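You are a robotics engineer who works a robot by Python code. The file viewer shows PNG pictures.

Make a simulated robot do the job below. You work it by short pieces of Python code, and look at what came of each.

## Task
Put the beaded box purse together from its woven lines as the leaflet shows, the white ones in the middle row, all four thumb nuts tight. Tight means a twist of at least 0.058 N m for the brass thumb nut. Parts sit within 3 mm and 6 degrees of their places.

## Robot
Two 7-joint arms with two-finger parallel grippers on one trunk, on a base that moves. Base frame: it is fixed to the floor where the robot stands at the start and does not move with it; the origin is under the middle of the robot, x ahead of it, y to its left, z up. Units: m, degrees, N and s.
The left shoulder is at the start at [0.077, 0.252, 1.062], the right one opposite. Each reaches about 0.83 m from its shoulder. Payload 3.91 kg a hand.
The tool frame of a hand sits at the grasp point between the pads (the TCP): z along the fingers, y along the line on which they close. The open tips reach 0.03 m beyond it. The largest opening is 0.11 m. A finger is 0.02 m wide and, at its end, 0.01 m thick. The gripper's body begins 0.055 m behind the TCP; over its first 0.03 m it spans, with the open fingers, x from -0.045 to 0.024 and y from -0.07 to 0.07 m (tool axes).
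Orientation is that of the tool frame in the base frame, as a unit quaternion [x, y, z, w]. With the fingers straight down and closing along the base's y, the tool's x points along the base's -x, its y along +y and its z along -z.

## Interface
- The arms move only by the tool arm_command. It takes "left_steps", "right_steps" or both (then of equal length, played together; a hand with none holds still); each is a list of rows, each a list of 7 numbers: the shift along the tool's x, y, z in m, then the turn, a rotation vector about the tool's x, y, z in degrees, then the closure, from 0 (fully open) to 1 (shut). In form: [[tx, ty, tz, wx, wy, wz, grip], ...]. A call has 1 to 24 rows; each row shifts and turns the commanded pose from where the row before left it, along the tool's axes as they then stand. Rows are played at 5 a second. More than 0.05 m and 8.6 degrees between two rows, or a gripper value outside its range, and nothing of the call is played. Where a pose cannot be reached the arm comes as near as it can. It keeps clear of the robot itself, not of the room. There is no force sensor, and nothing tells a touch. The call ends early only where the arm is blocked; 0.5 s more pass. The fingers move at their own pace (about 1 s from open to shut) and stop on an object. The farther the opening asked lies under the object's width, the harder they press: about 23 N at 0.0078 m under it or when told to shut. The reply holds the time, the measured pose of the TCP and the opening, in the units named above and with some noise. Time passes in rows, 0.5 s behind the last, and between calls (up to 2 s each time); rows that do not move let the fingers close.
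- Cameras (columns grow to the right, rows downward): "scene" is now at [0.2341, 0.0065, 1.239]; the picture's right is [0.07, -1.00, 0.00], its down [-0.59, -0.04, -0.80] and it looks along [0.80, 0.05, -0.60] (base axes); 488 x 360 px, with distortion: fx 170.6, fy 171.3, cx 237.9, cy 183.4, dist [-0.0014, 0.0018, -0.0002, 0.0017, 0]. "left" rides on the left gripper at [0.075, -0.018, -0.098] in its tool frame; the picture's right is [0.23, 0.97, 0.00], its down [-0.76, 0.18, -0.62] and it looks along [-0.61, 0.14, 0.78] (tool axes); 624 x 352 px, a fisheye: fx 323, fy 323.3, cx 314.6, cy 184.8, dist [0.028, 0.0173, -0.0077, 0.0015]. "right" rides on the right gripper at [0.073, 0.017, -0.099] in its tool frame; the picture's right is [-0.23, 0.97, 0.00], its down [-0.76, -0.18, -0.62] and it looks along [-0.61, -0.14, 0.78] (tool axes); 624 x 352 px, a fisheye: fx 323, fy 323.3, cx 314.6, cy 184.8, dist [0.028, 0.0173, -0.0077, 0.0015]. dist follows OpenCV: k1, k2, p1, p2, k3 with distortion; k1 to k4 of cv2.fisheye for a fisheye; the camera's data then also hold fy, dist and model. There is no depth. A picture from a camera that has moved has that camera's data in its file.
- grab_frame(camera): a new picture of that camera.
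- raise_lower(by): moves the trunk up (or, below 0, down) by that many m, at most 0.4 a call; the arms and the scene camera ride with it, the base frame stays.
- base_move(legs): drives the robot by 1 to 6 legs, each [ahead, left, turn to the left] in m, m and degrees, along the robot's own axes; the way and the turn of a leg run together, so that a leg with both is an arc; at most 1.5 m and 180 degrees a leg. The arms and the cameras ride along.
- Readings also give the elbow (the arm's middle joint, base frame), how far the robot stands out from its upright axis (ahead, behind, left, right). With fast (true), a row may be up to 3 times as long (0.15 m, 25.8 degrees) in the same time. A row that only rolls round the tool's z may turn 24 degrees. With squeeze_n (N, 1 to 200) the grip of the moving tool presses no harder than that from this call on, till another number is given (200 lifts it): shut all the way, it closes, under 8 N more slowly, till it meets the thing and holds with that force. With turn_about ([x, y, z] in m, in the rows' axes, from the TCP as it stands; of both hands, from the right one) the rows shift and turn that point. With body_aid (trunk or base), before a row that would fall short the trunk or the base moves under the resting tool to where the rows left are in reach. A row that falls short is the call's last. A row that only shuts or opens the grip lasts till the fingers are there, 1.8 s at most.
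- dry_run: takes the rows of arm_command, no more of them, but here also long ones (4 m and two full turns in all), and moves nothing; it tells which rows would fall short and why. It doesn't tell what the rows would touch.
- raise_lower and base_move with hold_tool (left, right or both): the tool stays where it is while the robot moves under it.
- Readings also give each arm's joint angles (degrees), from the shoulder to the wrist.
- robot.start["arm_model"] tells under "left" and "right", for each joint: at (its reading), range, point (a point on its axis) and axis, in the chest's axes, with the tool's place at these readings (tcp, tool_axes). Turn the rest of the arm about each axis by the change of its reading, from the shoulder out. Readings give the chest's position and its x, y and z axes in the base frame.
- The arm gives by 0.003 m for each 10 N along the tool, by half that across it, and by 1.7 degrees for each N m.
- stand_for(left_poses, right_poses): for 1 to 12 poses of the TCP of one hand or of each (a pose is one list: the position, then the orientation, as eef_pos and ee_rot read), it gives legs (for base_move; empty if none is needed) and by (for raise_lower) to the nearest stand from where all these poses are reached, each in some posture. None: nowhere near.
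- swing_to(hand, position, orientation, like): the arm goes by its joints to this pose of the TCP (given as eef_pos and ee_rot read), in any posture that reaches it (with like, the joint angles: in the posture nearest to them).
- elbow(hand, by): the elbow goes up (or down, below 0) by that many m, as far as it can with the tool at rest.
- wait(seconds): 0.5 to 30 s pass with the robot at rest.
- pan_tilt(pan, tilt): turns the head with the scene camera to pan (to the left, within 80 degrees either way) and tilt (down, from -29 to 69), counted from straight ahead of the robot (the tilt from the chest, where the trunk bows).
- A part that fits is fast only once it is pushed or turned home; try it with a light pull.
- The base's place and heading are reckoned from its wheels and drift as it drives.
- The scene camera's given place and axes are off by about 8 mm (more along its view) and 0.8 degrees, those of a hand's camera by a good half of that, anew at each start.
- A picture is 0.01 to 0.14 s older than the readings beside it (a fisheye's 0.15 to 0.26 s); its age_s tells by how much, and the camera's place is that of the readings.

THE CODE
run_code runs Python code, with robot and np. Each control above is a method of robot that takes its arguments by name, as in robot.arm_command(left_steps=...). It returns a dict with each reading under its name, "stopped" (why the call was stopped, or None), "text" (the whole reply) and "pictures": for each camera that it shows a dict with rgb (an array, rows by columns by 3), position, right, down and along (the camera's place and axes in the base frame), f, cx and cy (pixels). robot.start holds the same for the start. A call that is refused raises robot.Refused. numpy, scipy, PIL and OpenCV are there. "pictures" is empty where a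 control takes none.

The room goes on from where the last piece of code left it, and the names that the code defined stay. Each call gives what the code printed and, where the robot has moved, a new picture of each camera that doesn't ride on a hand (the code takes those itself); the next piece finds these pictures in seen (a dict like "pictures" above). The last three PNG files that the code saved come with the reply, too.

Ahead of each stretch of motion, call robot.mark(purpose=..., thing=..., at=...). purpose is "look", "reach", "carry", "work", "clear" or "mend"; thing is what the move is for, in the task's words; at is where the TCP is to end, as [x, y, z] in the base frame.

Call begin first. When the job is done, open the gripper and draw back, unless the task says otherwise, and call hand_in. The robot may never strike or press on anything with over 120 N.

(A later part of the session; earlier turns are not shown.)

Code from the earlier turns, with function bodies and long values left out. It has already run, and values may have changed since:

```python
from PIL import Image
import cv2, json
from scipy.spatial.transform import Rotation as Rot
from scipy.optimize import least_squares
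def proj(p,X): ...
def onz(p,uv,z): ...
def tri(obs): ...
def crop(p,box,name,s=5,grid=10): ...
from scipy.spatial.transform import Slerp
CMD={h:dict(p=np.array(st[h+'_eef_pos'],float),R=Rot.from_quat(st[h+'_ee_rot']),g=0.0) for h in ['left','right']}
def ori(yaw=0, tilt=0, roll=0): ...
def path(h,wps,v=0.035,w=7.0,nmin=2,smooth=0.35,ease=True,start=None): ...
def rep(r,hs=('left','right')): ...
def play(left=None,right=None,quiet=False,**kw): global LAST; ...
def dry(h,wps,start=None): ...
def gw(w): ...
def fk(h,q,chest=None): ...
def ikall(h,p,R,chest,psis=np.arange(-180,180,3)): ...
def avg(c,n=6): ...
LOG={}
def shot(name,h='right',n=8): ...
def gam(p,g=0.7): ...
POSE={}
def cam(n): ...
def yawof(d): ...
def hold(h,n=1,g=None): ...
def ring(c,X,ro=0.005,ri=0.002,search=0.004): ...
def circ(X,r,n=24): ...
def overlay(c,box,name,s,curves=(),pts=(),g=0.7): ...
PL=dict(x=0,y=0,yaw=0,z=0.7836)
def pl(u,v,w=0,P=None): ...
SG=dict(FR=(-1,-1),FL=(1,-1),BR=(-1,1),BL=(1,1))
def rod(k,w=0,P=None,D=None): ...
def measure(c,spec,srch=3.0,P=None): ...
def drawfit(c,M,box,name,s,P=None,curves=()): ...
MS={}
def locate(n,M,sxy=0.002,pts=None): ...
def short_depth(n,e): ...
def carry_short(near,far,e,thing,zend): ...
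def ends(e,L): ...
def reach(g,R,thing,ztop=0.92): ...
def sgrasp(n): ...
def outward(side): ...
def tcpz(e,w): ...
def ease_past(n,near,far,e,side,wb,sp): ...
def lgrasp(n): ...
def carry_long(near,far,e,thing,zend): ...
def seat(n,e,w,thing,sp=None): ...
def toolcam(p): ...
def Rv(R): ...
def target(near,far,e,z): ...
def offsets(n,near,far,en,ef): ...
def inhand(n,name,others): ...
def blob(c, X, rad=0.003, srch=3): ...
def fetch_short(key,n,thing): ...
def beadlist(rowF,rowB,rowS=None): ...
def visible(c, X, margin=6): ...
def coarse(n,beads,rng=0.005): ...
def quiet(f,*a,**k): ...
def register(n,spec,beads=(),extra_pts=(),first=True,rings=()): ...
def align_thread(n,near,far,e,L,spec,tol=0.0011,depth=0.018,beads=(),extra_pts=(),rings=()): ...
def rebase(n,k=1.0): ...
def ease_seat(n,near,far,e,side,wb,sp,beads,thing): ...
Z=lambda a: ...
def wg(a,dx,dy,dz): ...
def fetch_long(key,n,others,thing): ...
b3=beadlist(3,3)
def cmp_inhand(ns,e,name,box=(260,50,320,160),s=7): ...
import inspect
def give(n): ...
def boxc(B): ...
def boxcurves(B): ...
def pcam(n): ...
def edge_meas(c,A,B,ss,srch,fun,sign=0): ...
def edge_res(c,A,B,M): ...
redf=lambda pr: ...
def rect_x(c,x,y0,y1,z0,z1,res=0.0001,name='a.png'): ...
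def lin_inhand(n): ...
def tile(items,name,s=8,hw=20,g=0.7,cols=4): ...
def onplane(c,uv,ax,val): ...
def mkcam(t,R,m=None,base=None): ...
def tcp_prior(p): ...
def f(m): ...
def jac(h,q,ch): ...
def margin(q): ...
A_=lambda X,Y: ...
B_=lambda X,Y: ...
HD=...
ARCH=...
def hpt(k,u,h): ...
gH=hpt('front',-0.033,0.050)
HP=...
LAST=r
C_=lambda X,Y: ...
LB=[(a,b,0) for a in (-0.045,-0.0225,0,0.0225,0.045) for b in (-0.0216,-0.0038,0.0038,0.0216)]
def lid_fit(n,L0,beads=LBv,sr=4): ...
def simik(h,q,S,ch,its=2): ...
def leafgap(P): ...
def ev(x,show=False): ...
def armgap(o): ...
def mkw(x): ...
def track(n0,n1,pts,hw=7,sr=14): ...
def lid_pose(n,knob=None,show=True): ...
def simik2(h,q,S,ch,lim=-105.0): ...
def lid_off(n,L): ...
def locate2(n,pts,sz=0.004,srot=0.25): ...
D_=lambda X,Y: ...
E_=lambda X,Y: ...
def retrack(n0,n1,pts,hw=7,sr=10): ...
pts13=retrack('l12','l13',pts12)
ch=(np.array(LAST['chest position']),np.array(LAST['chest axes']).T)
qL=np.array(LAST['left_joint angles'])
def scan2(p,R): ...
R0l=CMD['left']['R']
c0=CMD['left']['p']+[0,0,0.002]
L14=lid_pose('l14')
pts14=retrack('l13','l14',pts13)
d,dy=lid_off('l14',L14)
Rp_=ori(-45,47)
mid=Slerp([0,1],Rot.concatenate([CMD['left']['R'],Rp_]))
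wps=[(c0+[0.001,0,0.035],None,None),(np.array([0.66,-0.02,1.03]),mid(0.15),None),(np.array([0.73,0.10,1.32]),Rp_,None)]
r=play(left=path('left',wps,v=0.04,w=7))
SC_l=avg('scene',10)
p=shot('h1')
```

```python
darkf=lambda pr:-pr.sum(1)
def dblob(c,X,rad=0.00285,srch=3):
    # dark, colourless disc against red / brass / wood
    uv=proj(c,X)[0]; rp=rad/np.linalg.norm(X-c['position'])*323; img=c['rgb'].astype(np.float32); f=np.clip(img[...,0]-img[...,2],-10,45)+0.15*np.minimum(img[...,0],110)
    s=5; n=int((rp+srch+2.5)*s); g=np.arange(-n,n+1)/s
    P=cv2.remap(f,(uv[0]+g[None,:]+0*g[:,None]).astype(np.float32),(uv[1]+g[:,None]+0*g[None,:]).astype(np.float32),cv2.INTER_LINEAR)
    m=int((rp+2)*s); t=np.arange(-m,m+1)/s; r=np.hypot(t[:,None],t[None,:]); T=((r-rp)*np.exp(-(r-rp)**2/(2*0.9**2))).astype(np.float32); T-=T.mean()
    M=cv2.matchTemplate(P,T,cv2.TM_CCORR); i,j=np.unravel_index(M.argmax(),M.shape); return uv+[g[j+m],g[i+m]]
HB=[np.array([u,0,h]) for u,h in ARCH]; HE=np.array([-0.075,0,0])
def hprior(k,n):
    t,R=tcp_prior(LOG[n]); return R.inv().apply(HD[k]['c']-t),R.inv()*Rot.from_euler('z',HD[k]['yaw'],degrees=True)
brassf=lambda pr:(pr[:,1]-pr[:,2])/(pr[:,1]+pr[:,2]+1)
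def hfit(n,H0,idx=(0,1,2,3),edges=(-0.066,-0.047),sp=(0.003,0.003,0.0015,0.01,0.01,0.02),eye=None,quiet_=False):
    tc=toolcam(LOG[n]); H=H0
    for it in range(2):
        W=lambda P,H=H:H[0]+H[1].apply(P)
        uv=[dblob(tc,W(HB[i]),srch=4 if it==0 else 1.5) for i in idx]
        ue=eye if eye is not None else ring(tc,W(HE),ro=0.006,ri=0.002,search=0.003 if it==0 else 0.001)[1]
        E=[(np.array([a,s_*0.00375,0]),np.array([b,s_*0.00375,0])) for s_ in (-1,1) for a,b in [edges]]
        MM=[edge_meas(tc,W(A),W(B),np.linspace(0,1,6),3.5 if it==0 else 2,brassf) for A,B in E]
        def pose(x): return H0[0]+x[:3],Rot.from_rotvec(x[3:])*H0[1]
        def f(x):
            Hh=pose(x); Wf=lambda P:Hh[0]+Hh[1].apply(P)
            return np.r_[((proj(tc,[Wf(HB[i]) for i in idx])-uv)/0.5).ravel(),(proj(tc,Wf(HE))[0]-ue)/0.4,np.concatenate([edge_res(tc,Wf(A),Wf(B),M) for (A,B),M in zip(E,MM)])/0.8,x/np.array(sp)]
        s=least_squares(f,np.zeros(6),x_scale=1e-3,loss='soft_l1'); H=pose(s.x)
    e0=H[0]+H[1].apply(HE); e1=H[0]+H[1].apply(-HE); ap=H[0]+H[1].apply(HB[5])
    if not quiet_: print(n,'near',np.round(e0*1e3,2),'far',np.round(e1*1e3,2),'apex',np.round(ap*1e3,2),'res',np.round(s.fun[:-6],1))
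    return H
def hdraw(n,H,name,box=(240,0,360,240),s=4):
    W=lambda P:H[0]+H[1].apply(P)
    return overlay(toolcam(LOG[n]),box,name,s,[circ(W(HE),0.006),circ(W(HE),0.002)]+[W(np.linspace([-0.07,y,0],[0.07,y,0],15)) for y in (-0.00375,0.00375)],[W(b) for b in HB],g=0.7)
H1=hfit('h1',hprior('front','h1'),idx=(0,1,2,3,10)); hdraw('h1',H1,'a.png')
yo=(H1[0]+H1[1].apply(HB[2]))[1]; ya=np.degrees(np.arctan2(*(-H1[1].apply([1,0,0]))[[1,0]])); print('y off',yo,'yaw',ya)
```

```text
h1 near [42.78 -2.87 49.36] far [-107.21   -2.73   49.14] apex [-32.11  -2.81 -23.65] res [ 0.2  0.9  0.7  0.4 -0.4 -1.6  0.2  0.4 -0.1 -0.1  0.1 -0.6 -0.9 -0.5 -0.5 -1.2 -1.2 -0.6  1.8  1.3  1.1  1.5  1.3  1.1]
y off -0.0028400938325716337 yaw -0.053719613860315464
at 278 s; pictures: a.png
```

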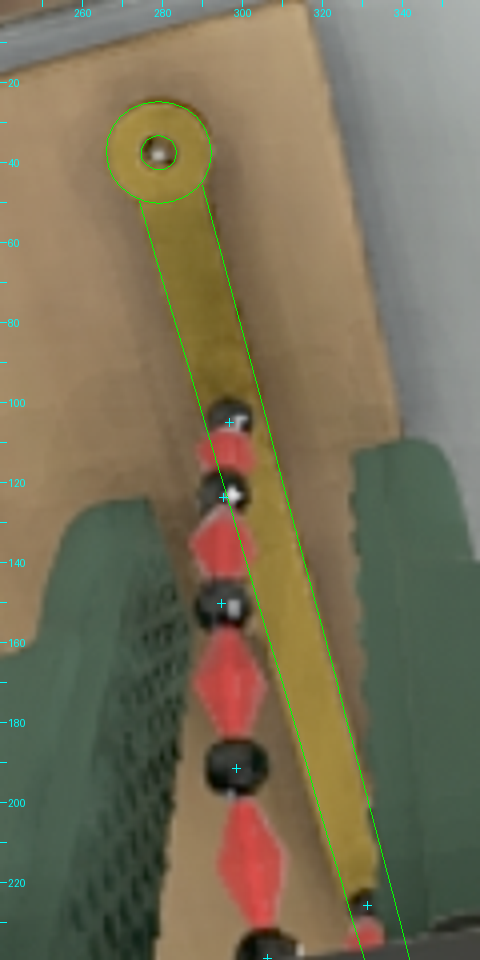

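```python
src=inspect.getsource(hfit).replace('0.00375','0.004'); exec(src)
robot.mark(purpose='reach',thing='first handle',at=gH.tolist())
R=CMD['right']['R']; c0=CMD['right']['p']+R.apply([0,-0.0031,0])
r=play(right=path('right',[(c0,None,gw(0.018))],v=0.004)); p=shot('h2'); H2=hfit('h2',(H1[0]+[0,0.0028,0],H1[1]),idx=(0,1,2,3))
yo=(H2[0]+H2[1].apply(HB[2]))[1]; print(yo)
if abs(yo)<0.0012:
    r=play(right=hold('right',1,1.0)); p=shot('h3'); H3=hfit('h3',H2,idx=(0,1))
    robot.mark(purpose='carry',thing='first handle',at=(CMD['right']['p']+[0,0,0.018]).tolist())
    r=play(right=hold('right',1)+path('right',[(CMD['right']['p']+[0,0,0.018],None,None)],v=0.007)); p=shot('h4'); H4=hfit('h4',H3,idx=(0,1))
    W=Image.new('RGB',(1440,960))
    for k,(n,H) in enumerate((('h2',H2),('h3',H3),('h4',H4))): W.paste(hdraw(n,H,'a.png'),(k*480,0))
    W.save('a.png')
```

```text
right pos [ 0.7774 -0.3412  0.8371] err mm [-0.6  2.3 -0.4] deg [-0.16  0.16  0.34] w 0.0186 q [122.2, 58.8, -95.9, 81.3, 90.9, -84.4, -57.6]
t 279.4 stopped None chest [0.2029, -0.0014, 1.0727]
h2 near [42.76 -0.28 49.56] far [-107.24   -0.43   49.91] apex [-32.41  -0.39 -23.17] res [-0.4  1.1  0.8  0.3 -0.1 -1.7 -0.1  0.4 -0.4 -0.2 -0.6 -0.1 -0.1 -0.2 -0.2 -0.1 -1.   0.9  0.6  0.6 -1.3  0.2]
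-0.0003354008363193789
right pos [ 0.7774 -0.3412  0.8371] err mm [-0.6  2.3 -0.4] deg [-0.16  0.16  0.34] w 0.0058 q [122.2, 58.8, -95.9, 81.3, 90.9, -84.4, -57.6]
t 280.0 stopped None chest [0.2029, -0.0014, 1.0727]
h3 near [42.57 -0.59 50.03] far [-107.43   -0.4    50.36] apex [-32.59  -0.49 -22.71] res [-0.1  0.5 -0.  -0.   0.2 -0.4  0.   0.  -0.4 -0.3 -0.5  0.3  0.5  0.6  0.7  0.6 -2.  -0.1]
right pos [ 0.7746 -0.341   0.8548] err mm [-3.4  2.5 -0.7] deg [-0.24  0.24  0.34] w 0.0055 q [123.6, 59.2, -94.9, 81.9, 91.2, -86.7, -57.4]
t 281.5 stopped None chest [0.2029, -0.0014, 1.0727]
h4 near [42.57 -0.55 50.25] far [-107.43   -0.56   50.82] apex [-32.71  -0.42 -22.37] res [-0.3  0.3 -0.3 -0.4 -0.2  0.3  0.9  0.5  0.9  0.3  0.4  0.4 -0.8 -1.3 -1.  -0.7 -0.9 -1.3]
at 282 s; pictures: scene, a.png
```

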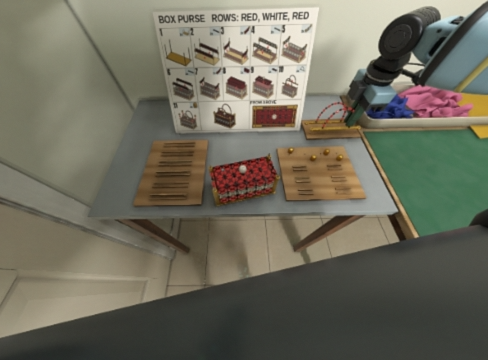

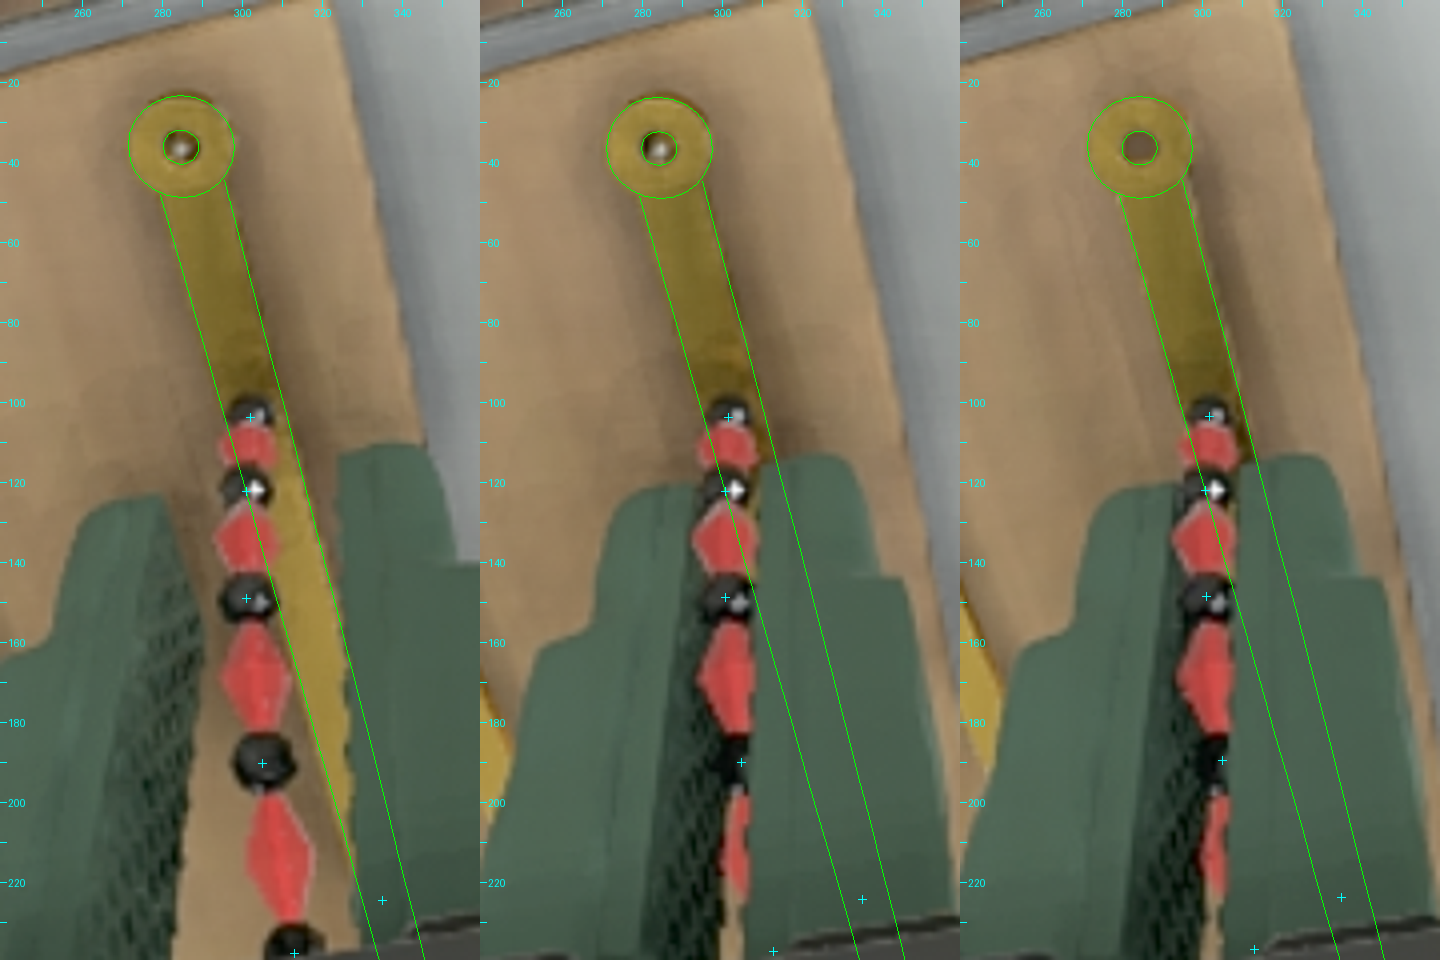

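```python
def hends(H): return H[0]+H[1].apply(HE)+[0,0,0.003],H[0]+H[1].apply(-HE)+[0,0,0.003]
def htarget(H,near,far,gap):
    en,ef=hends(H); dd=rod(far)-rod(near); R=ori(yawof(dd)); a=R.apply(ef-en); R=Rot.from_euler('z',yawof(dd)-yawof(a),degrees=True)*R
    t=(rod(near)+rod(far))/2-R.apply((en+ef)/2); t[2]=PL['z']+0.0835+gap+max(en[2],ef[2]); return t,R
def carry_handle(H,near,far,thing):
    t,R=htarget(H,near,far,0.007); c0=CMD['right']['p'].copy(); mid=Slerp([0,1],Rot.concatenate([CMD['right']['R'],R]))
    robot.mark(purpose='carry',thing=thing,at=(t-[0,0,0.018]).tolist())
    d=t-c0; d[2]=0
    w0=c0+d*0.04; w0[2]=0.895; w1=c0+d*0.3; w1[2]=0.95; w2=c0+d*0.93; w2[2]=0.95
    wps=[(w0,None,None),(w1,mid(0.3),None),(w2,R,None),(t,None,None)]; dry('right',wps)
    return play(right=path('right',wps,v=0.028,w=6,smooth=0.3))
Hh=(H4[0]+[0,0,-0.0004],H4[1])
r=carry_handle(Hh,'FR','FL','first handle'); p=shot('h5'); H5=hfit('h5',H4,idx=(0,1))
im=overlay(pcam('h5'),(0,0,624,352),'a.png',2,[circ(rod(k,0.072),0.005) for k in SG],[rod(k,0.083) for k in SG]+[pl(*b) for b in b3],g=0.7)
hdraw('h5',H5,'b.png',box=(250,0,340,160),s=6)
```

```text
every row is in reach
right pos [ 0.5589 -0.0453  0.9251] err mm [-3.9 -0.8 -2.4] deg [-0.03  0.32  0.45] w 0.0055 q [132.9, 33.2, -90.7, 121.7, 100.4, -89.7, -3.6]
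t 285.3 stopped None chest [0.2037, -0.0024, 1.0698]
h5 near [43.56 -0.63 48.17] far [-106.43    0.52   49.53] apex [-32.09   0.7  -24.04] res [-1.6  0.1 -0.6 -0.2 -1.2  0.8 -0.9 -1.  -1.6 -2.1  1.7  0.  -0.2 -0.2 -0.4 -0.4 -0.7]
at 285 s; pictures: scene, a.png, b.png
```

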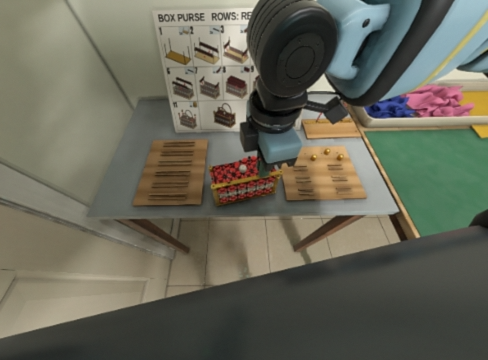

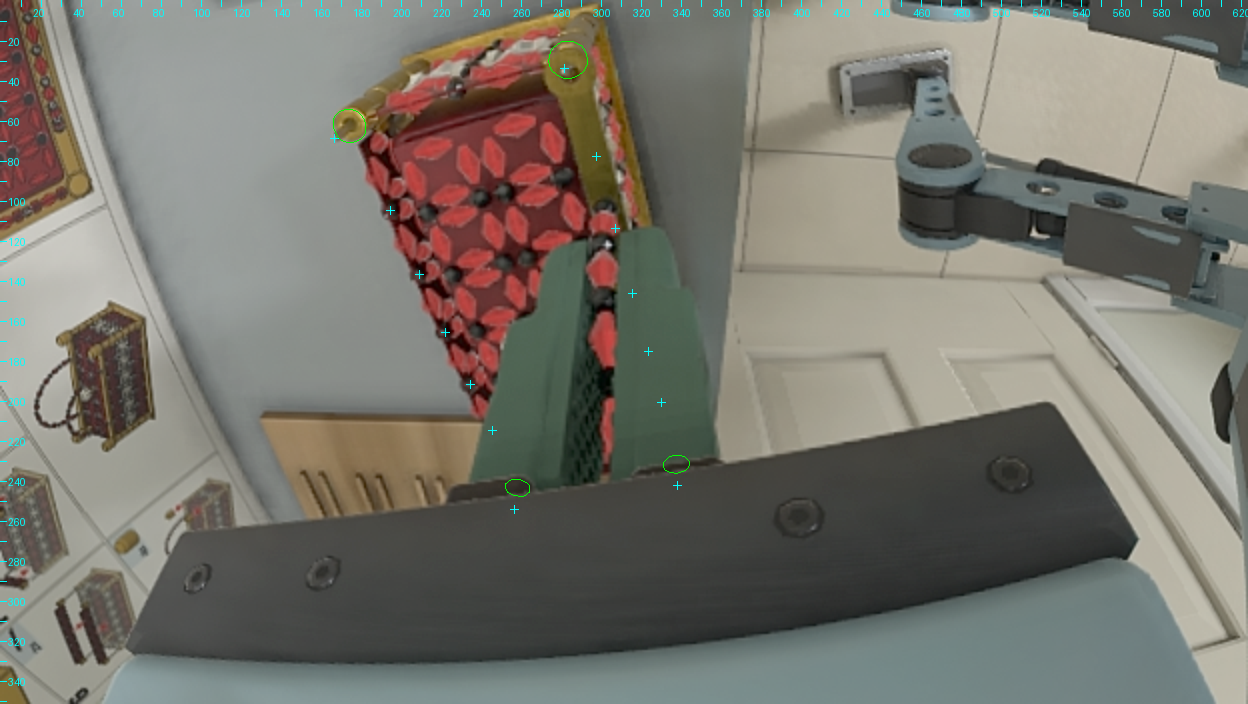

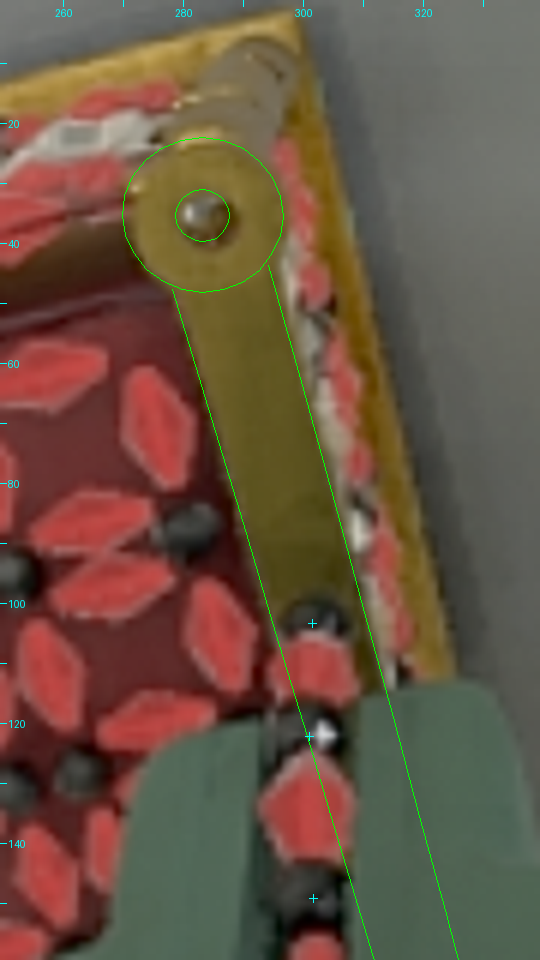

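```python
spH={'F':(0.03,0.40,12),'R':(0.12,0.92,10)}
bH=[(-0.046,0.032,0.0685),(-0.023,0.032,0.0685),(0,0.032,0.0685)]
def hreg(n,spec,rings,beads,first=True):
    for it,s_ in enumerate((4,2.2,1.6)):
        c=cam(n); pts=[(rod(k,w),ring(c,rod(k,w),search=0.003 if it==0 else 0.0012)[1],0.8) for k,w in rings]+[(pl(*b),dblob(c,pl(*b),0.003,srch=3 if it==0 else 1.5),2.0) for b in beads]
        MS[n]=measure(c,spec,s_)
        (quiet if it<2 else lambda f,*a,**k:f(*a,**k))(locate,n,MS[n],pts=pts or None,sxy=0.004)
hreg('h5',spH,[('BR',0.072)],bH); dt,Rz=offsets('h5','FR','FL',*hends(Hh))
c=cam('h5'); LDB=[pl(-0.0011+a,-0.0003+b,0.067) for a,b,_ in LB]
drawfit(c,MS['h5'],(150,0,350,200),'a.png',6,curves=[circ(x,0.003) for x in LDB]+[circ(rod('BR',0.072),0.005)])
sc=avg('scene',12); crop(gam(sc,0.6),(200,155,290,215),'b.png',12)
```

```text
h5 pose-cmd mm [-2.43 -0.92 -0.83] deg [-0.09  0.18  0.6 ] yaw sd 0.21 res {'F': (0.0, 12), 'R': (-0.09, 10)}
  pts [[-0.6, 0.4], [-0.2, 1.2], [0.2, 1.4], [0.6, 1.0]]
rod-eyelet mm: near [ 2.15  0.9  -7.27] far [ 3.7   1.23 -6.58] corr [2.59 1.  ] yaw -0.6
scene pos sd mm [0. 0. 0.] img sd 0.7179085672583735
at 285 s; pictures: a.png, b.png
```

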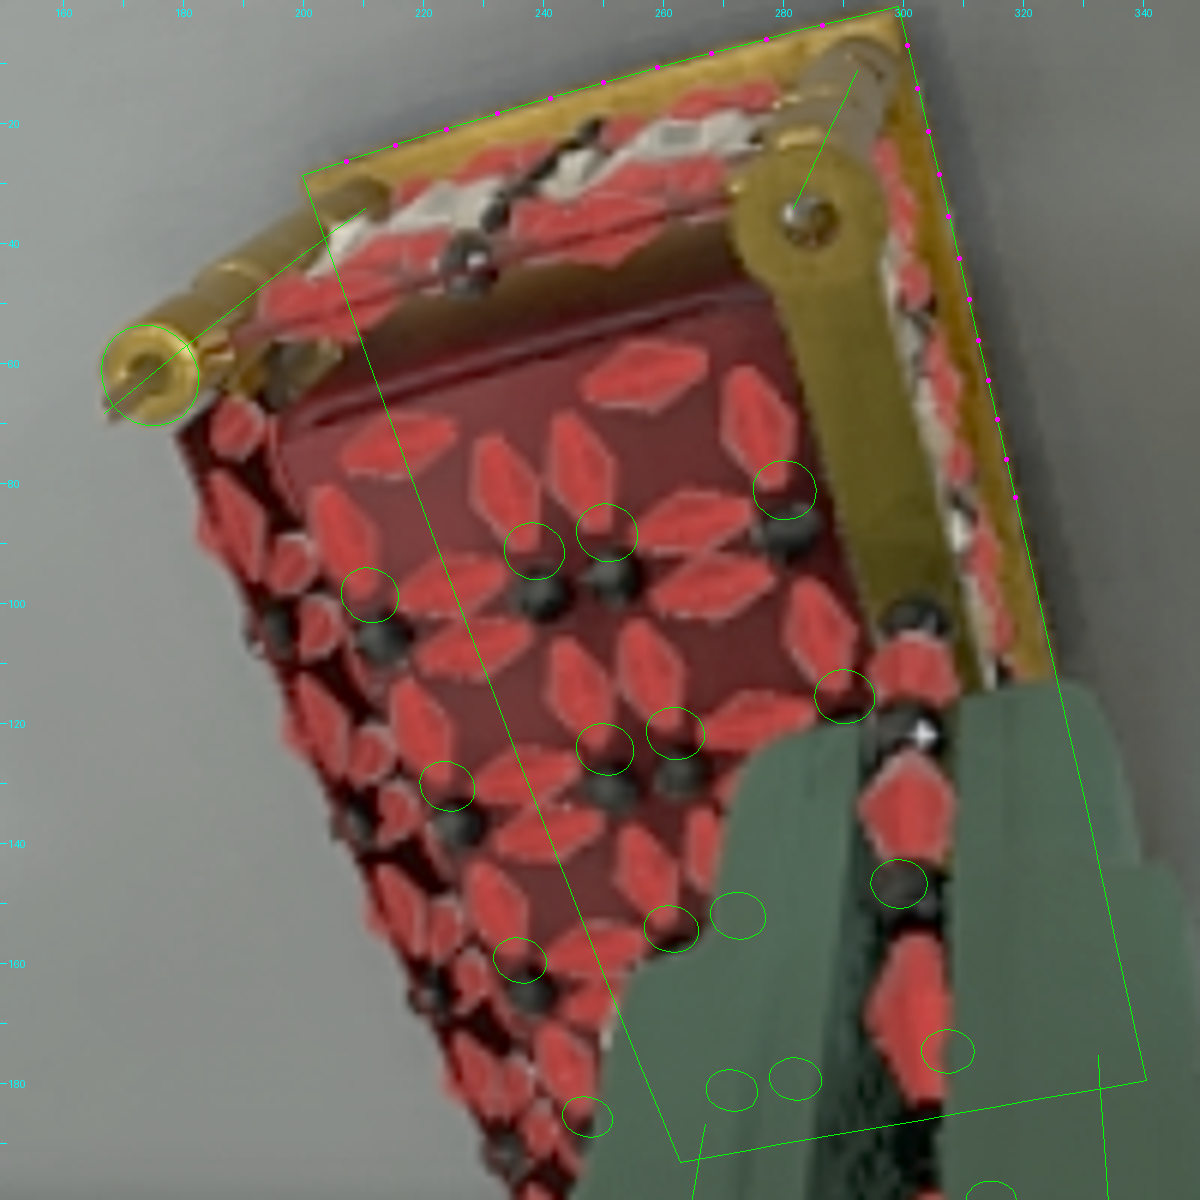

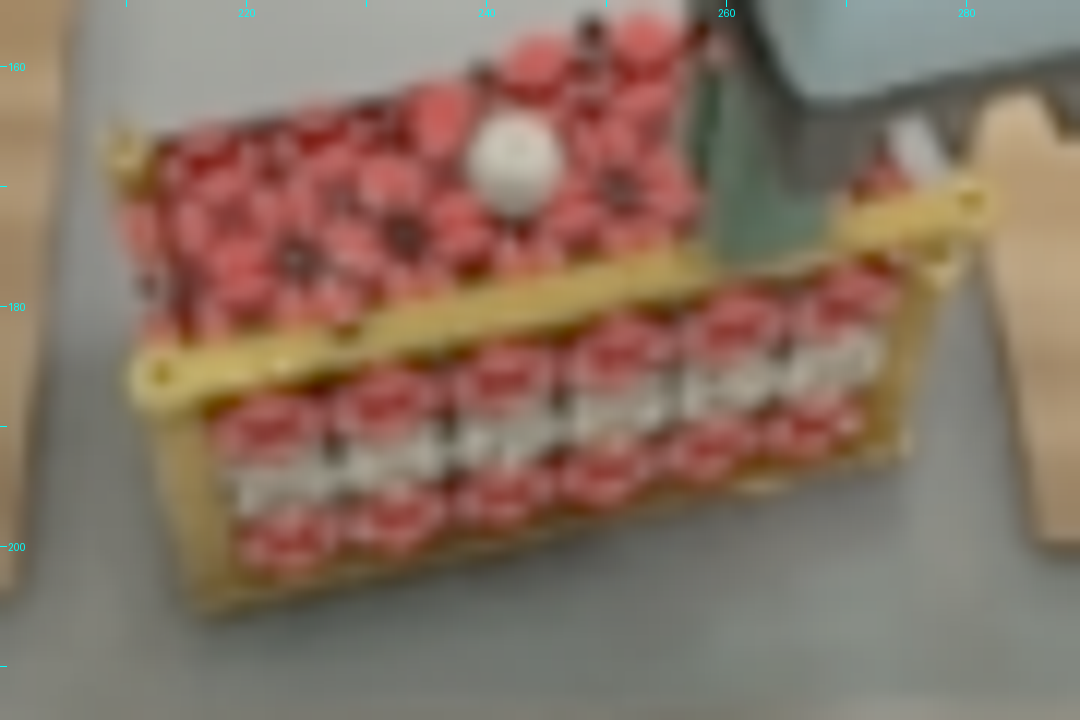

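```python
F_=lambda X,Y:np.array([150+X/6-.5,Y/6-.5]); G_=lambda X,Y:np.array([190+X/4-.5,Y/4-.5])
# (row, col) col: -2 front .. +2 back
obsR={(-2,2):F_(385,638),(-2,1):F_(540,594),(-2,-1):F_(612,573),(-2,-2):F_(787,527),(-1,2):F_(455,822),(-1,1):F_(614,790),(-1,-1):F_(681,772),(0,2):F_(533,990)}
obsL={(2,-2):G_(472,62),(2,-1):G_(636,142),(2,1):G_(700,174),(2,2):G_(840,256),(1,-2):G_(378,228),(1,-1):G_(532,298),(1,1):G_(587,324),(1,2):G_(724,392),(0,-2):G_(300,368),(-2,-1):G_(357,640),(-2,2):G_(467,682)}
def lidpt(x,k):
    a=k[0]*x[4]; b=np.sign(k[1])*(x[5] if abs(k[1])==2 else x[6]); c_,s_=np.cos(x[3]),np.sin(x[3]); return pl(x[0]+a*c_+b*s_,x[1]-a*s_+b*c_,x[2])
cR,cLf=cam('h5'),cam('l14')
def f(x): return np.concatenate([proj(cR,lidpt(x,k))[0]-v for k,v in obsR.items()]+[proj(cLf,lidpt(x,k))[0]-v for k,v in obsL.items()])
s=least_squares(f,[0,0,0.067,0,0.0225,0.0216,0.0038],x_scale=1e-3); print('u v w yaw pitch b2 b1',np.round(s.x*1e3,2),'rms',np.sqrt((s.fun**2).mean()),np.round(np.sqrt(np.diag(np.linalg.inv(s.jac.T@s.jac)))*1e3*0.7,2)); LIDX=s.x
X=onz(cLf,G_(456,533)[None],PL['z']+s.x[2]+0.017)[0]-pl(0,0); print('knob',X@(pl(1,0)-pl(0,0)),X@(pl(0,1)-pl(0,0)))
for nm,uv,w in (('lid right edge',F_(530,365),0.064),('lining right edge',F_(525,345),0.061)):
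    X=onz(cR,uv[None],PL['z']+w)[0]-pl(0,0); print(nm,X@(pl(1,0)-pl(0,0)))
crop(gam(LOG['h5'],0.5),(185,25,290,85),'a.png',12)
```

```text
u v w yaw pitch b2 b1 [ 1.48 -0.34 69.13 20.56 21.95 21.26  3.06] rms 1.856236236283246 [0.1  0.1  0.21 2.27 0.07 0.12 0.12]
knob 0.002802967236283227 -0.0013613727321033458
lid right edge -0.06347613099569371
lining right edge -0.06485244820078824
at 285 s; pictures: a.png
```

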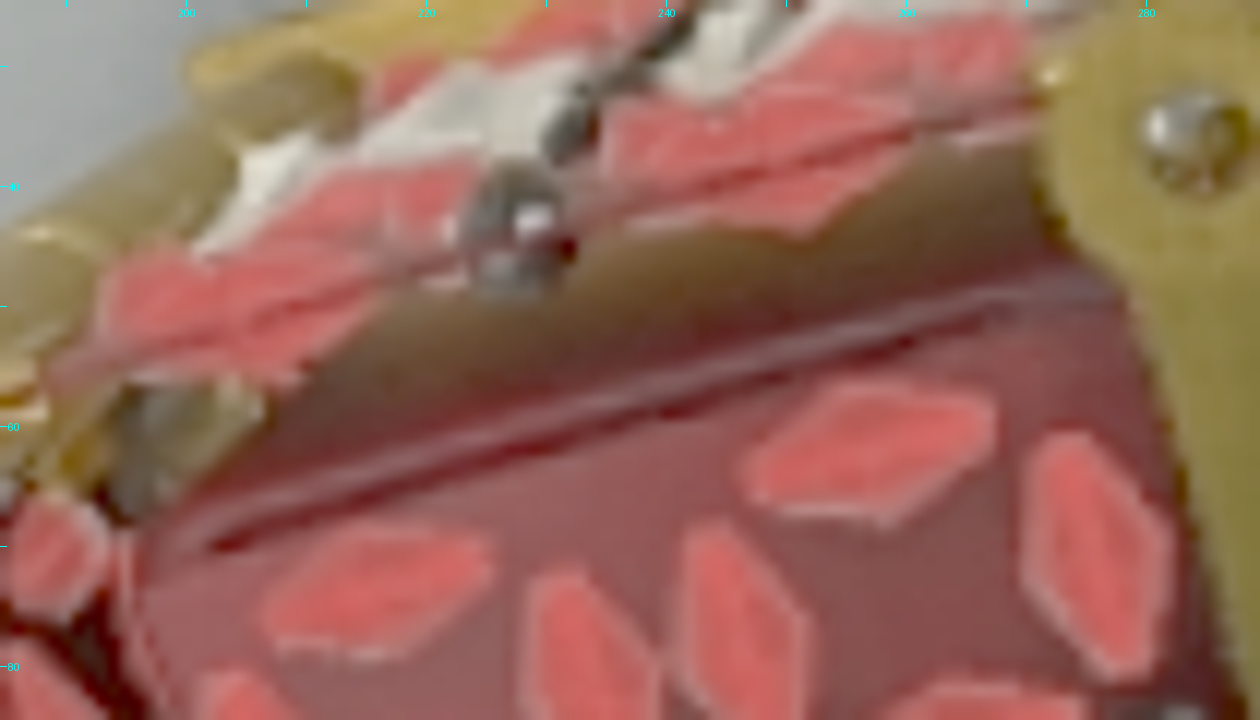

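```python
print(np.round(s.fun.reshape(-1,2),1).tolist())
obsL.pop((-2,-1)); obsL.pop((-2,2))
s=least_squares(f,[0,0,0.067,0,0.0225,0.0216,0.0038],x_scale=1e-3); print('u v w yaw pitch b2 b1',np.round(s.x*1e3,2),'rms',np.sqrt((s.fun**2).mean()),np.round(np.sqrt(np.diag(np.linalg.inv(s.jac.T@s.jac)))*1e3*0.7,2)); print(np.round(s.fun.reshape(-1,2),1).tolist())
H_=lambda X,Y:np.array([185+X/12-.5,25+Y/12-.5])
def uvw(X): d=X-pl(0,0); return np.round(np.array([d@(pl(1,0)-pl(0,0)),d@(pl(0,1)-pl(0,0)),d[2]])*1e3,1)
for nm,uv,w in (('short sheet top',H_(740,178),0.072),('short sheet top',H_(260,315),0.072),('short bead',H_(513,230),0.0685),('lining rim middle',H_(640,398),0.061),('dark gap',H_(640,418),0.062),('lid edge',H_(640,428),0.065),('lid end bead',H_(378,590),0.069),('lid end bead',H_(868,450),0.069)):
    print(nm,uvw(onz(cR,uv[None],PL['z']+w)[0]))
print('knob tri',uvw(tri([(cLf,G_(456,533)),(cam('l13'),np.array([190+478/4-.5,535/4-.5]))])[0]))
for w in (0.084,0.086,0.088): print('knob',uvw(onz(cLf,G_(456,533)[None],PL['z']+w)[0]))
```

```text
[[-1.8, 0.7], [0.1, 0.1], [-2.1, 1.0], [-1.3, 0.9], [-0.2, 0.6], [0.1, -0.7], [-1.7, -0.0], [-0.7, 0.5], [-0.4, 0.5], [1.1, 0.8], [-1.5, -0.3], [0.6, -0.8], [0.0, 0.9], [0.7, 0.1], [-0.6, -0.7], [0.3, -1.3], [1.1, 1.0], [-9.4, -3.5], [1.4, -0.9]]
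u v w yaw pitch b2 b1 [ 1.45 -0.75 69.32  9.95 22.02 21.28  3.58] rms 0.4279575501355003 [0.11 0.13 0.31 2.47 0.1  0.13 0.12]
[[-0.9, -0.1], [0.5, -0.2], [0.0, 0.3], [0.3, 0.7], [0.5, 0.1], [0.2, -0.8], [0.0, -0.4], [-0.3, 0.2], [0.0, 0.0], [0.3, 0.3], [-0.1, 0.4], [0.7, -0.2], [-0.2, 0.5], [-0.7, -0.4], [0.1, -0.2], [-0.2, -0.9], [0.3, 0.6]]
short sheet top [-75.2 -11.6  72. ]
short sheet top [-75.5  11.6  72. ]
short bead [-75.2   0.1  68.5]
lining rim middle [-64.3  -0.9  61. ]
dark gap [-63.6  -0.8  62. ]
lid edge [-63.8  -1.6  65. ]
lid end bead [-60.6  12.   69. ]
lid end bead [-60.9 -12.7  69. ]
knob tri [ 29.6 -12.1 112.2]
knob [ 0.6 -0.5 84. ]
knob [ 2.7 -1.3 86. ]
knob [ 4.7 -2.1 88. ]
at 285 s; pictures: none, as the robot has not moved
```

```python
LIDX=s.x
def lidbeads(c,rows=(-2,-1,0,1,2)):
    out=[]
    for a in rows:
        for b in (-2,-1,1,2):
            if a==0 and abs(b)==1: continue
            out.append(((a,b),lidpt(LIDX,(a,b))))
    return out
def hreg(n,spec,rings,lid):
    for it,s_ in enumerate((4,2.2,1.6)):
        c=cam(n); pts=[(rod(k,w),ring(c,rod(k,w),search=0.003 if it==0 else 0.0012)[1],0.8) for k,w in rings]+[(lidpt(LIDX,k),dblob(c,lidpt(LIDX,k),0.003,srch=4 if it==0 else 1.5),1.5) for k in lid]
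        MS[n]=measure(c,spec,s_)
        (quiet if it<2 else lambda f,*a,**k:f(*a,**k))(locate,n,MS[n],pts=pts or None,sxy=0.004)
lidF=[(-2,2),(-2,1),(-2,-1),(-1,2),(-1,1),(0,2)]
def hstep(n,prev,dt,Rz,dz):
    c0=CMD['right']['p']+dt+[0,0,dz]; r=play(right=path('right',[(c0,Rz*CMD['right']['R'],None)],v=0.005))
    shot(n); POSE[n]=(POSE[prev][0]+c0-LOG[prev]['cmd']['p'],Rz*POSE[prev][1])
hreg('h5',spH,[('BR',0.072)],lidF); dt,Rz=offsets('h5','FR','FL',*hends(Hh))
hstep('h6','h5',dt,Rz,-0.002); hreg('h6',spH,[('BR',0.072)],lidF); dt,Rz=offsets('h6','FR','FL',*hends(Hh))
W=Image.new('RGB',(1080,960)); W.paste(hdraw('h6',Hh,'b.png',box=(250,0,340,160),s=6),(0,0)); W.paste(overlay(cam('h6'),(250,0,340,160),'b.png',6,[circ(rod('FR',0.072),0.005)],[rod('FR',0.0835)]),(540,0)); W.save('b.png')
```

```text
h5 pose-cmd mm [-2.33 -0.97 -0.94] deg [-0.07  0.2   0.55] yaw sd 0.21 res {'F': (0.0, 12), 'R': (0.01, 10)}
  pts [[-0.5, 0.6], [-0.8, -0.2], [0.2, 0.0], [-0.8, -0.2], [-0.4, -0.2], [0.4, 0.0], [-0.2, 0.2]]
rod-eyelet mm: near [ 2.12  0.95 -7.15] far [ 3.54  1.24 -6.51] corr [2.52 1.03] yaw -0.56
right pos [ 0.5606 -0.0431  0.9253] err mm [-4.8  0.3 -0.2] deg [0.06 0.25 0.43] w 0.0055 q [132.8, 32.8, -90.8, 121.1, 100.2, -89.7, -3.3]
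t 286.3 stopped None chest [0.2037, -0.0024, 1.0699]
h6 pose-cmd mm [-3.43 -0.39  0.  ] deg [-0.01  0.18  0.52] yaw sd 0.21 res {'F': (-0.01, 12), 'R': (0.0, 10)}
  pts [[-0.1, 0.5], [-0.6, -0.4], [0.2, -0.2], [-1.0, -0.4], [-0.4, -0.4], [0.4, -0.2], [-0.2, -0.4]]
rod-eyelet mm: near [ 1.1  -0.63 -6.05] far [ 1.01 -0.64 -5.55] corr [ 1.08 -0.63] yaw 0.03
at 286 s; pictures: scene, b.png
```

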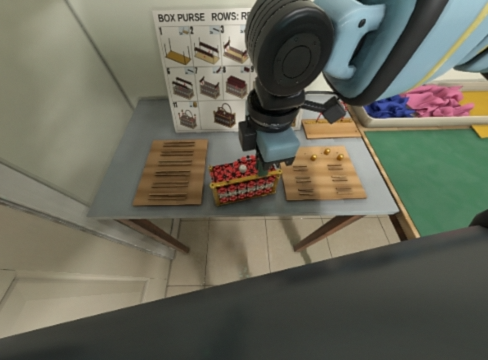

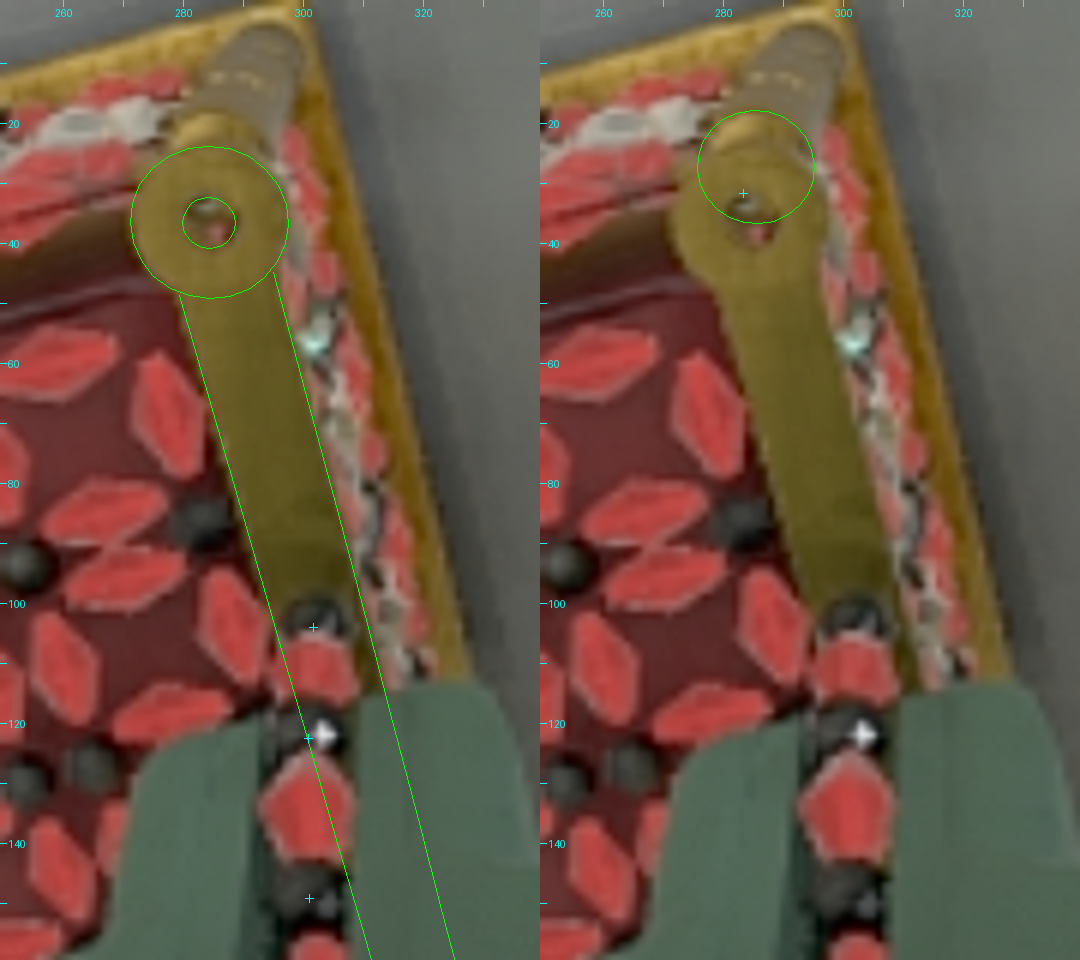

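```python
hstep('h7','h6',dt,Rz,-0.0035); hreg('h7',spH,[('BR',0.072)],lidF); dt,Rz=offsets('h7','FR','FL',*hends(Hh))
def hthread(n,dt,Rz,H,near,far,spec,rings,lid):
    gap=(POSE[n][0]+POSE[n][1].apply(hends(H)[0]))[2]-PL['z']-0.083
    c0=CMD['right']['p']+dt*0.8; c1=c0+[0,0,-gap-0.006]; c0[2]-=0.0005; R=Rz*CMD['right']['R']
    play(right=path('right',[(c0,R,None),(c1,None,None)],v=0.004,smooth=0.1)); m=n+'t'; shot(m); give(m)
    POSE[m]=(POSE[n][0]+c1-LOG[n]['cmd']['p'],Rz*POSE[n][1]); hreg(m,spec,rings,lid); offsets(m,near,far,*hends(H)); return m
if np.linalg.norm(dt)+Rz.magnitude()*0.075<0.0013: m=hthread('h7',dt,Rz,Hh,'FR','FL',spH,[('BR',0.072)],lidF)
else: m='h7'
hdraw(m,Hh,'a.png',box=(250,0,340,160),s=6)
sc=avg('scene',12); crop(gam(sc,0.6),(200,155,290,215),'b.png',12)
```

```text
right pos [ 0.5611 -0.0439  0.9212] err mm [-5.3  0.2 -0.8] deg [-0.19  0.31  0.49] w 0.0055 q [132.4, 33.0, -91.1, 121.2, 99.6, -89.5, -3.5]
t 287.2 stopped None chest [0.2037, -0.0025, 1.0698]
h7 pose-cmd mm [-4.05  1.22  0.05] deg [-0.12  0.21  0.56] yaw sd 0.21 res {'F': (0.03, 12), 'R': (-0.01, 10)}
  pts [[-0.2, 0.5], [-0.8, -0.2], [0.0, -0.4], [-1.0, -0.4], [-0.4, -0.2], [0.2, -0.0], [-0.0, -0.0]]
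rod-eyelet mm: near [ 0.62 -1.52 -2.68] far [ 0.73 -1.5  -1.9 ] corr [ 0.65 -1.51] yaw -0.04
scene pos sd mm [0. 0. 0.] img sd 0.7178747023350328
at 287 s; pictures: scene, a.png, b.png
```

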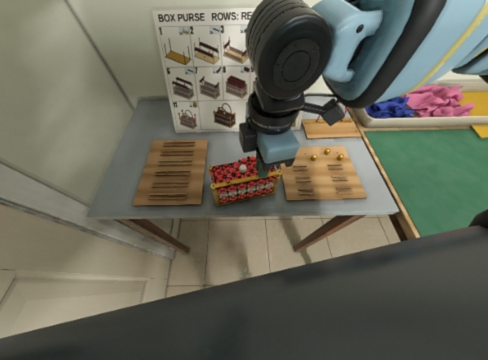

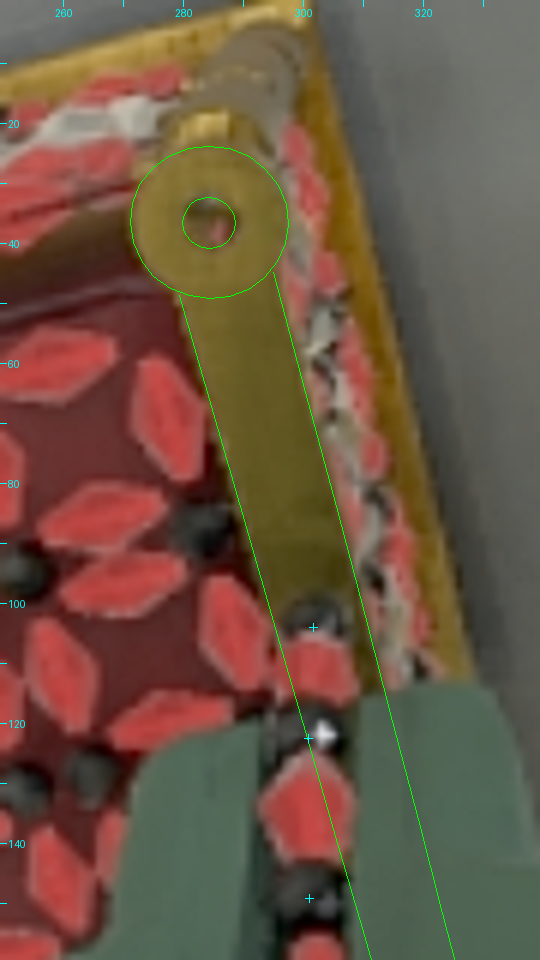

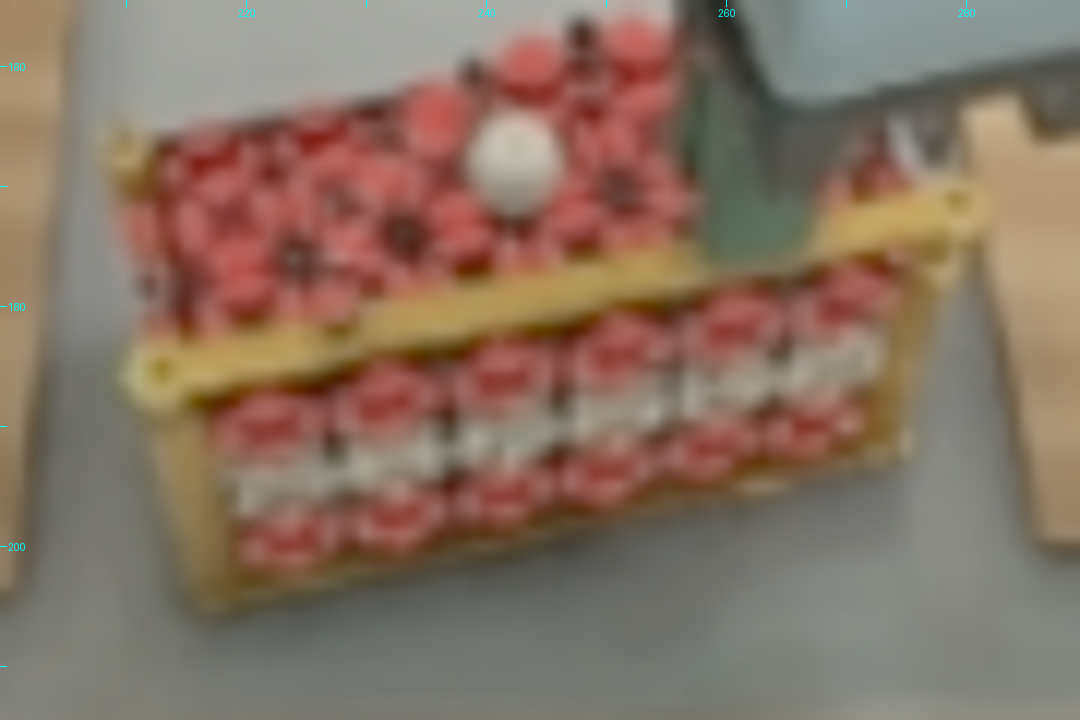

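```python
hstep('h8','h7',dt*1.1,Rz,0.0); hreg('h8',spH,[('BR',0.072)],lidF); dt,Rz=offsets('h8','FR','FL',*hends(Hh))
if np.linalg.norm(dt)+Rz.magnitude()*0.075<0.0013: m=hthread('h8',dt,Rz,Hh,'FR','FL',spH,[('BR',0.072)],lidF)
else: m='h8'
hdraw(m,Hh,'a.png',box=(250,0,340,160),s=6)
sc=avg('scene',12); crop(gam(sc,0.6),(200,155,290,215),'b.png',12)
```

```text
right pos [ 0.5624 -0.0436  0.9217] err mm [-4.8  2.1 -0.3] deg [-0.1   0.23  0.53] w 0.0055 q [132.4, 33.3, -91.1, 121.2, 99.6, -89.5, -3.8]
t 287.8 stopped None chest [0.2038, -0.0025, 1.0698]
h8 pose-cmd mm [-4.05  1.67 -0.21] deg [-0.08  0.15  0.59] yaw sd 0.2 res {'F': (0.01, 12), 'R': (0.09, 10)}
  pts [[0.1, 0.5], [-0.6, -0.6], [0.2, -0.6], [-1.0, -0.6], [-0.4, -0.8], [0.4, -0.4], [-0.0, -0.6]]
rod-eyelet mm: near [-0.14 -0.34 -2.4 ] far [-0.08 -0.32 -1.7 ] corr [-0.12 -0.33] yaw -0.02
right pos [ 0.5623 -0.0443  0.9132] err mm [-4.8  1.7 -0.4] deg [-0.03  0.32  0.56] w 0.0055 q [131.5, 33.2, -91.6, 121.4, 98.5, -88.9, -3.6]
t 288.9 stopped None chest [0.2037, -0.0024, 1.0698]
h8t d(tool) [-3.   4.7  0.3] rot(tool) [-0.32 -0.02 -0.52]
h8t pose-cmd mm [-3.23  1.83  0.16] deg [-0.02  0.26  0.58] yaw sd 0.2 res {'F': (0.05, 12), 'R': (0.06, 10)}
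  pts [[-0.6, 0.5], [-1.0, -0.2], [-0.2, -0.6], [-1.4, -0.6], [-0.6, -0.2], [0.4, -0.0], [-0.4, -0.0]]
rod-eyelet mm: near [-0.74 -0.28  5.69] far [-0.76 -0.28  6.18] corr [-0.75 -0.28] yaw 0.01
scene pos sd mm [0. 0. 0.] img sd 0.7176653354784367
at 289 s; pictures: scene, a.png, b.png
```

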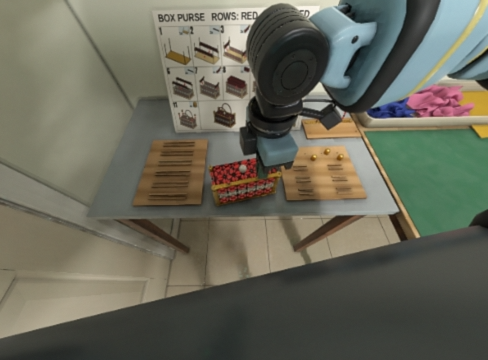

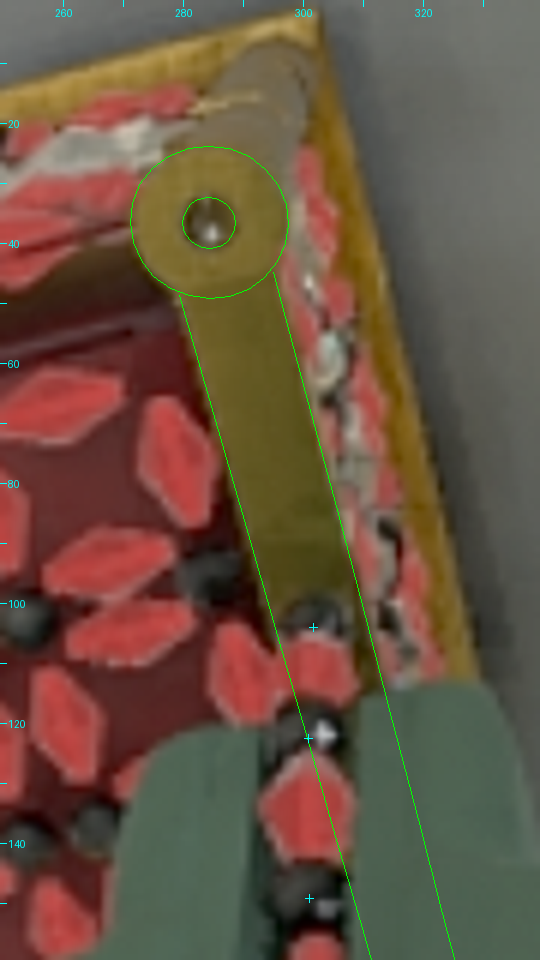

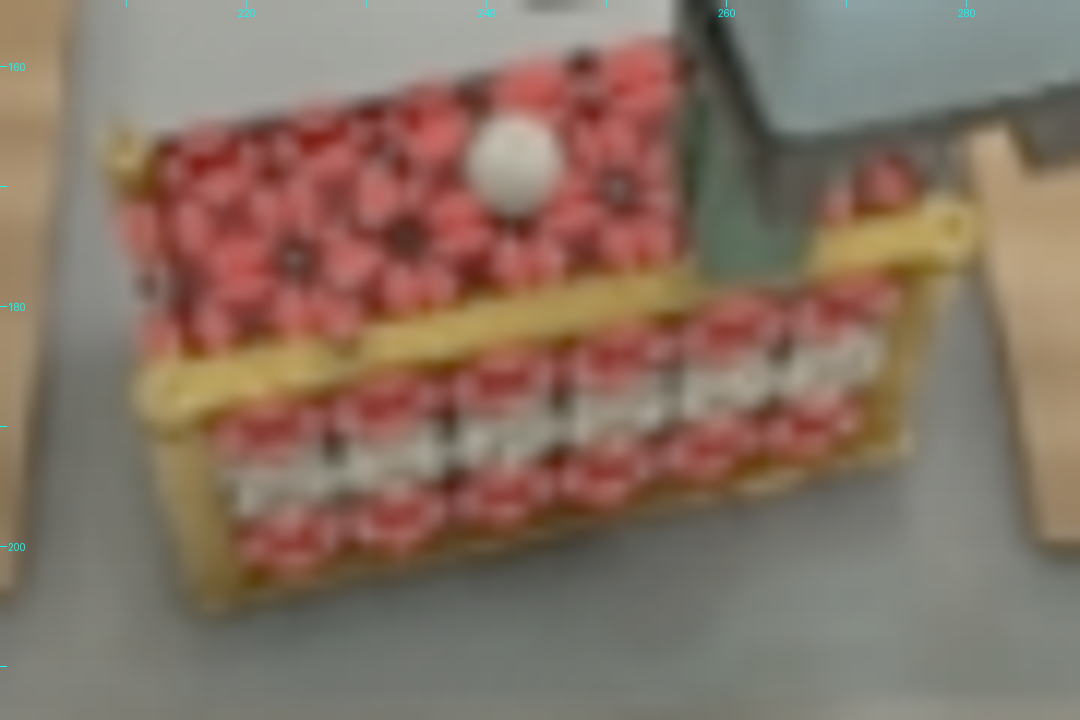

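```python
c0=CMD['right']['p']+dt*0+[-0.0004,0,-0.0052]
r=play(right=path('right',[(c0,None,None)],v=0.004)); p=shot('h9'); dz=give('h9')
POSE['h9']=(POSE['h8t'][0]+[0,0,-0.005],POSE['h8t'][1]); hreg('h9',spH,[('BR',0.072)],lidF); offsets('h9','FR','FL',*hends(Hh))
assert dz<0.002
robot.mark(purpose='clear',thing='first handle',at=[c0[0],c0[1],0.98])
r=play(right=hold('right',1,gw(0.020))); p=shot('h10')
hdraw('h10',Hh,'a.png',box=(240,0,360,240),s=4)
sc=avg('scene',12); crop(gam(sc,0.6),(200,155,290,215),'b.png',12)
```

```text
right pos [ 0.5626 -0.0451  0.9093] err mm [-4.1  0.9  0.9] deg [-0.02  0.16  0.56] w 0.0055 q [131.0, 33.4, -91.8, 121.7, 97.8, -88.6, -3.5]
t 290.0 stopped None chest [0.2038, -0.0023, 1.0698]
h9 d(tool) [-1.8  3.8 -0.1] rot(tool) [-0.17 -0.05 -0.51]
h9 pose-cmd mm [-2.96  1.56  0.13] deg [0.04 0.16 0.53] yaw sd 0.19 res {'F': (0.0, 12), 'R': (0.1, 10)}
  pts [[-0.3, 0.2], [-1.0, -0.6], [-0.0, -0.6], [-1.2, -0.6], [-0.6, -0.4], [0.4, -0.2], [-0.2, -0.2]]
rod-eyelet mm: near [-0.67 -0.07 10.95] far [-0.81 -0.09 11.34] corr [-0.71 -0.07] yaw 0.05
right pos [ 0.5619 -0.0457  0.9087] err mm [-4.8  0.3  0.3] deg [-0.27  0.22  0.56] w 0.0196 q [131.1, 33.3, -92.0, 121.6, 97.9, -88.9, -3.5]
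t 290.5 stopped None chest [0.2037, -0.0025, 1.0699]
scene pos sd mm [0. 0. 0.] img sd 0.717541810050008
at 291 s; pictures: scene, a.png, b.png
```

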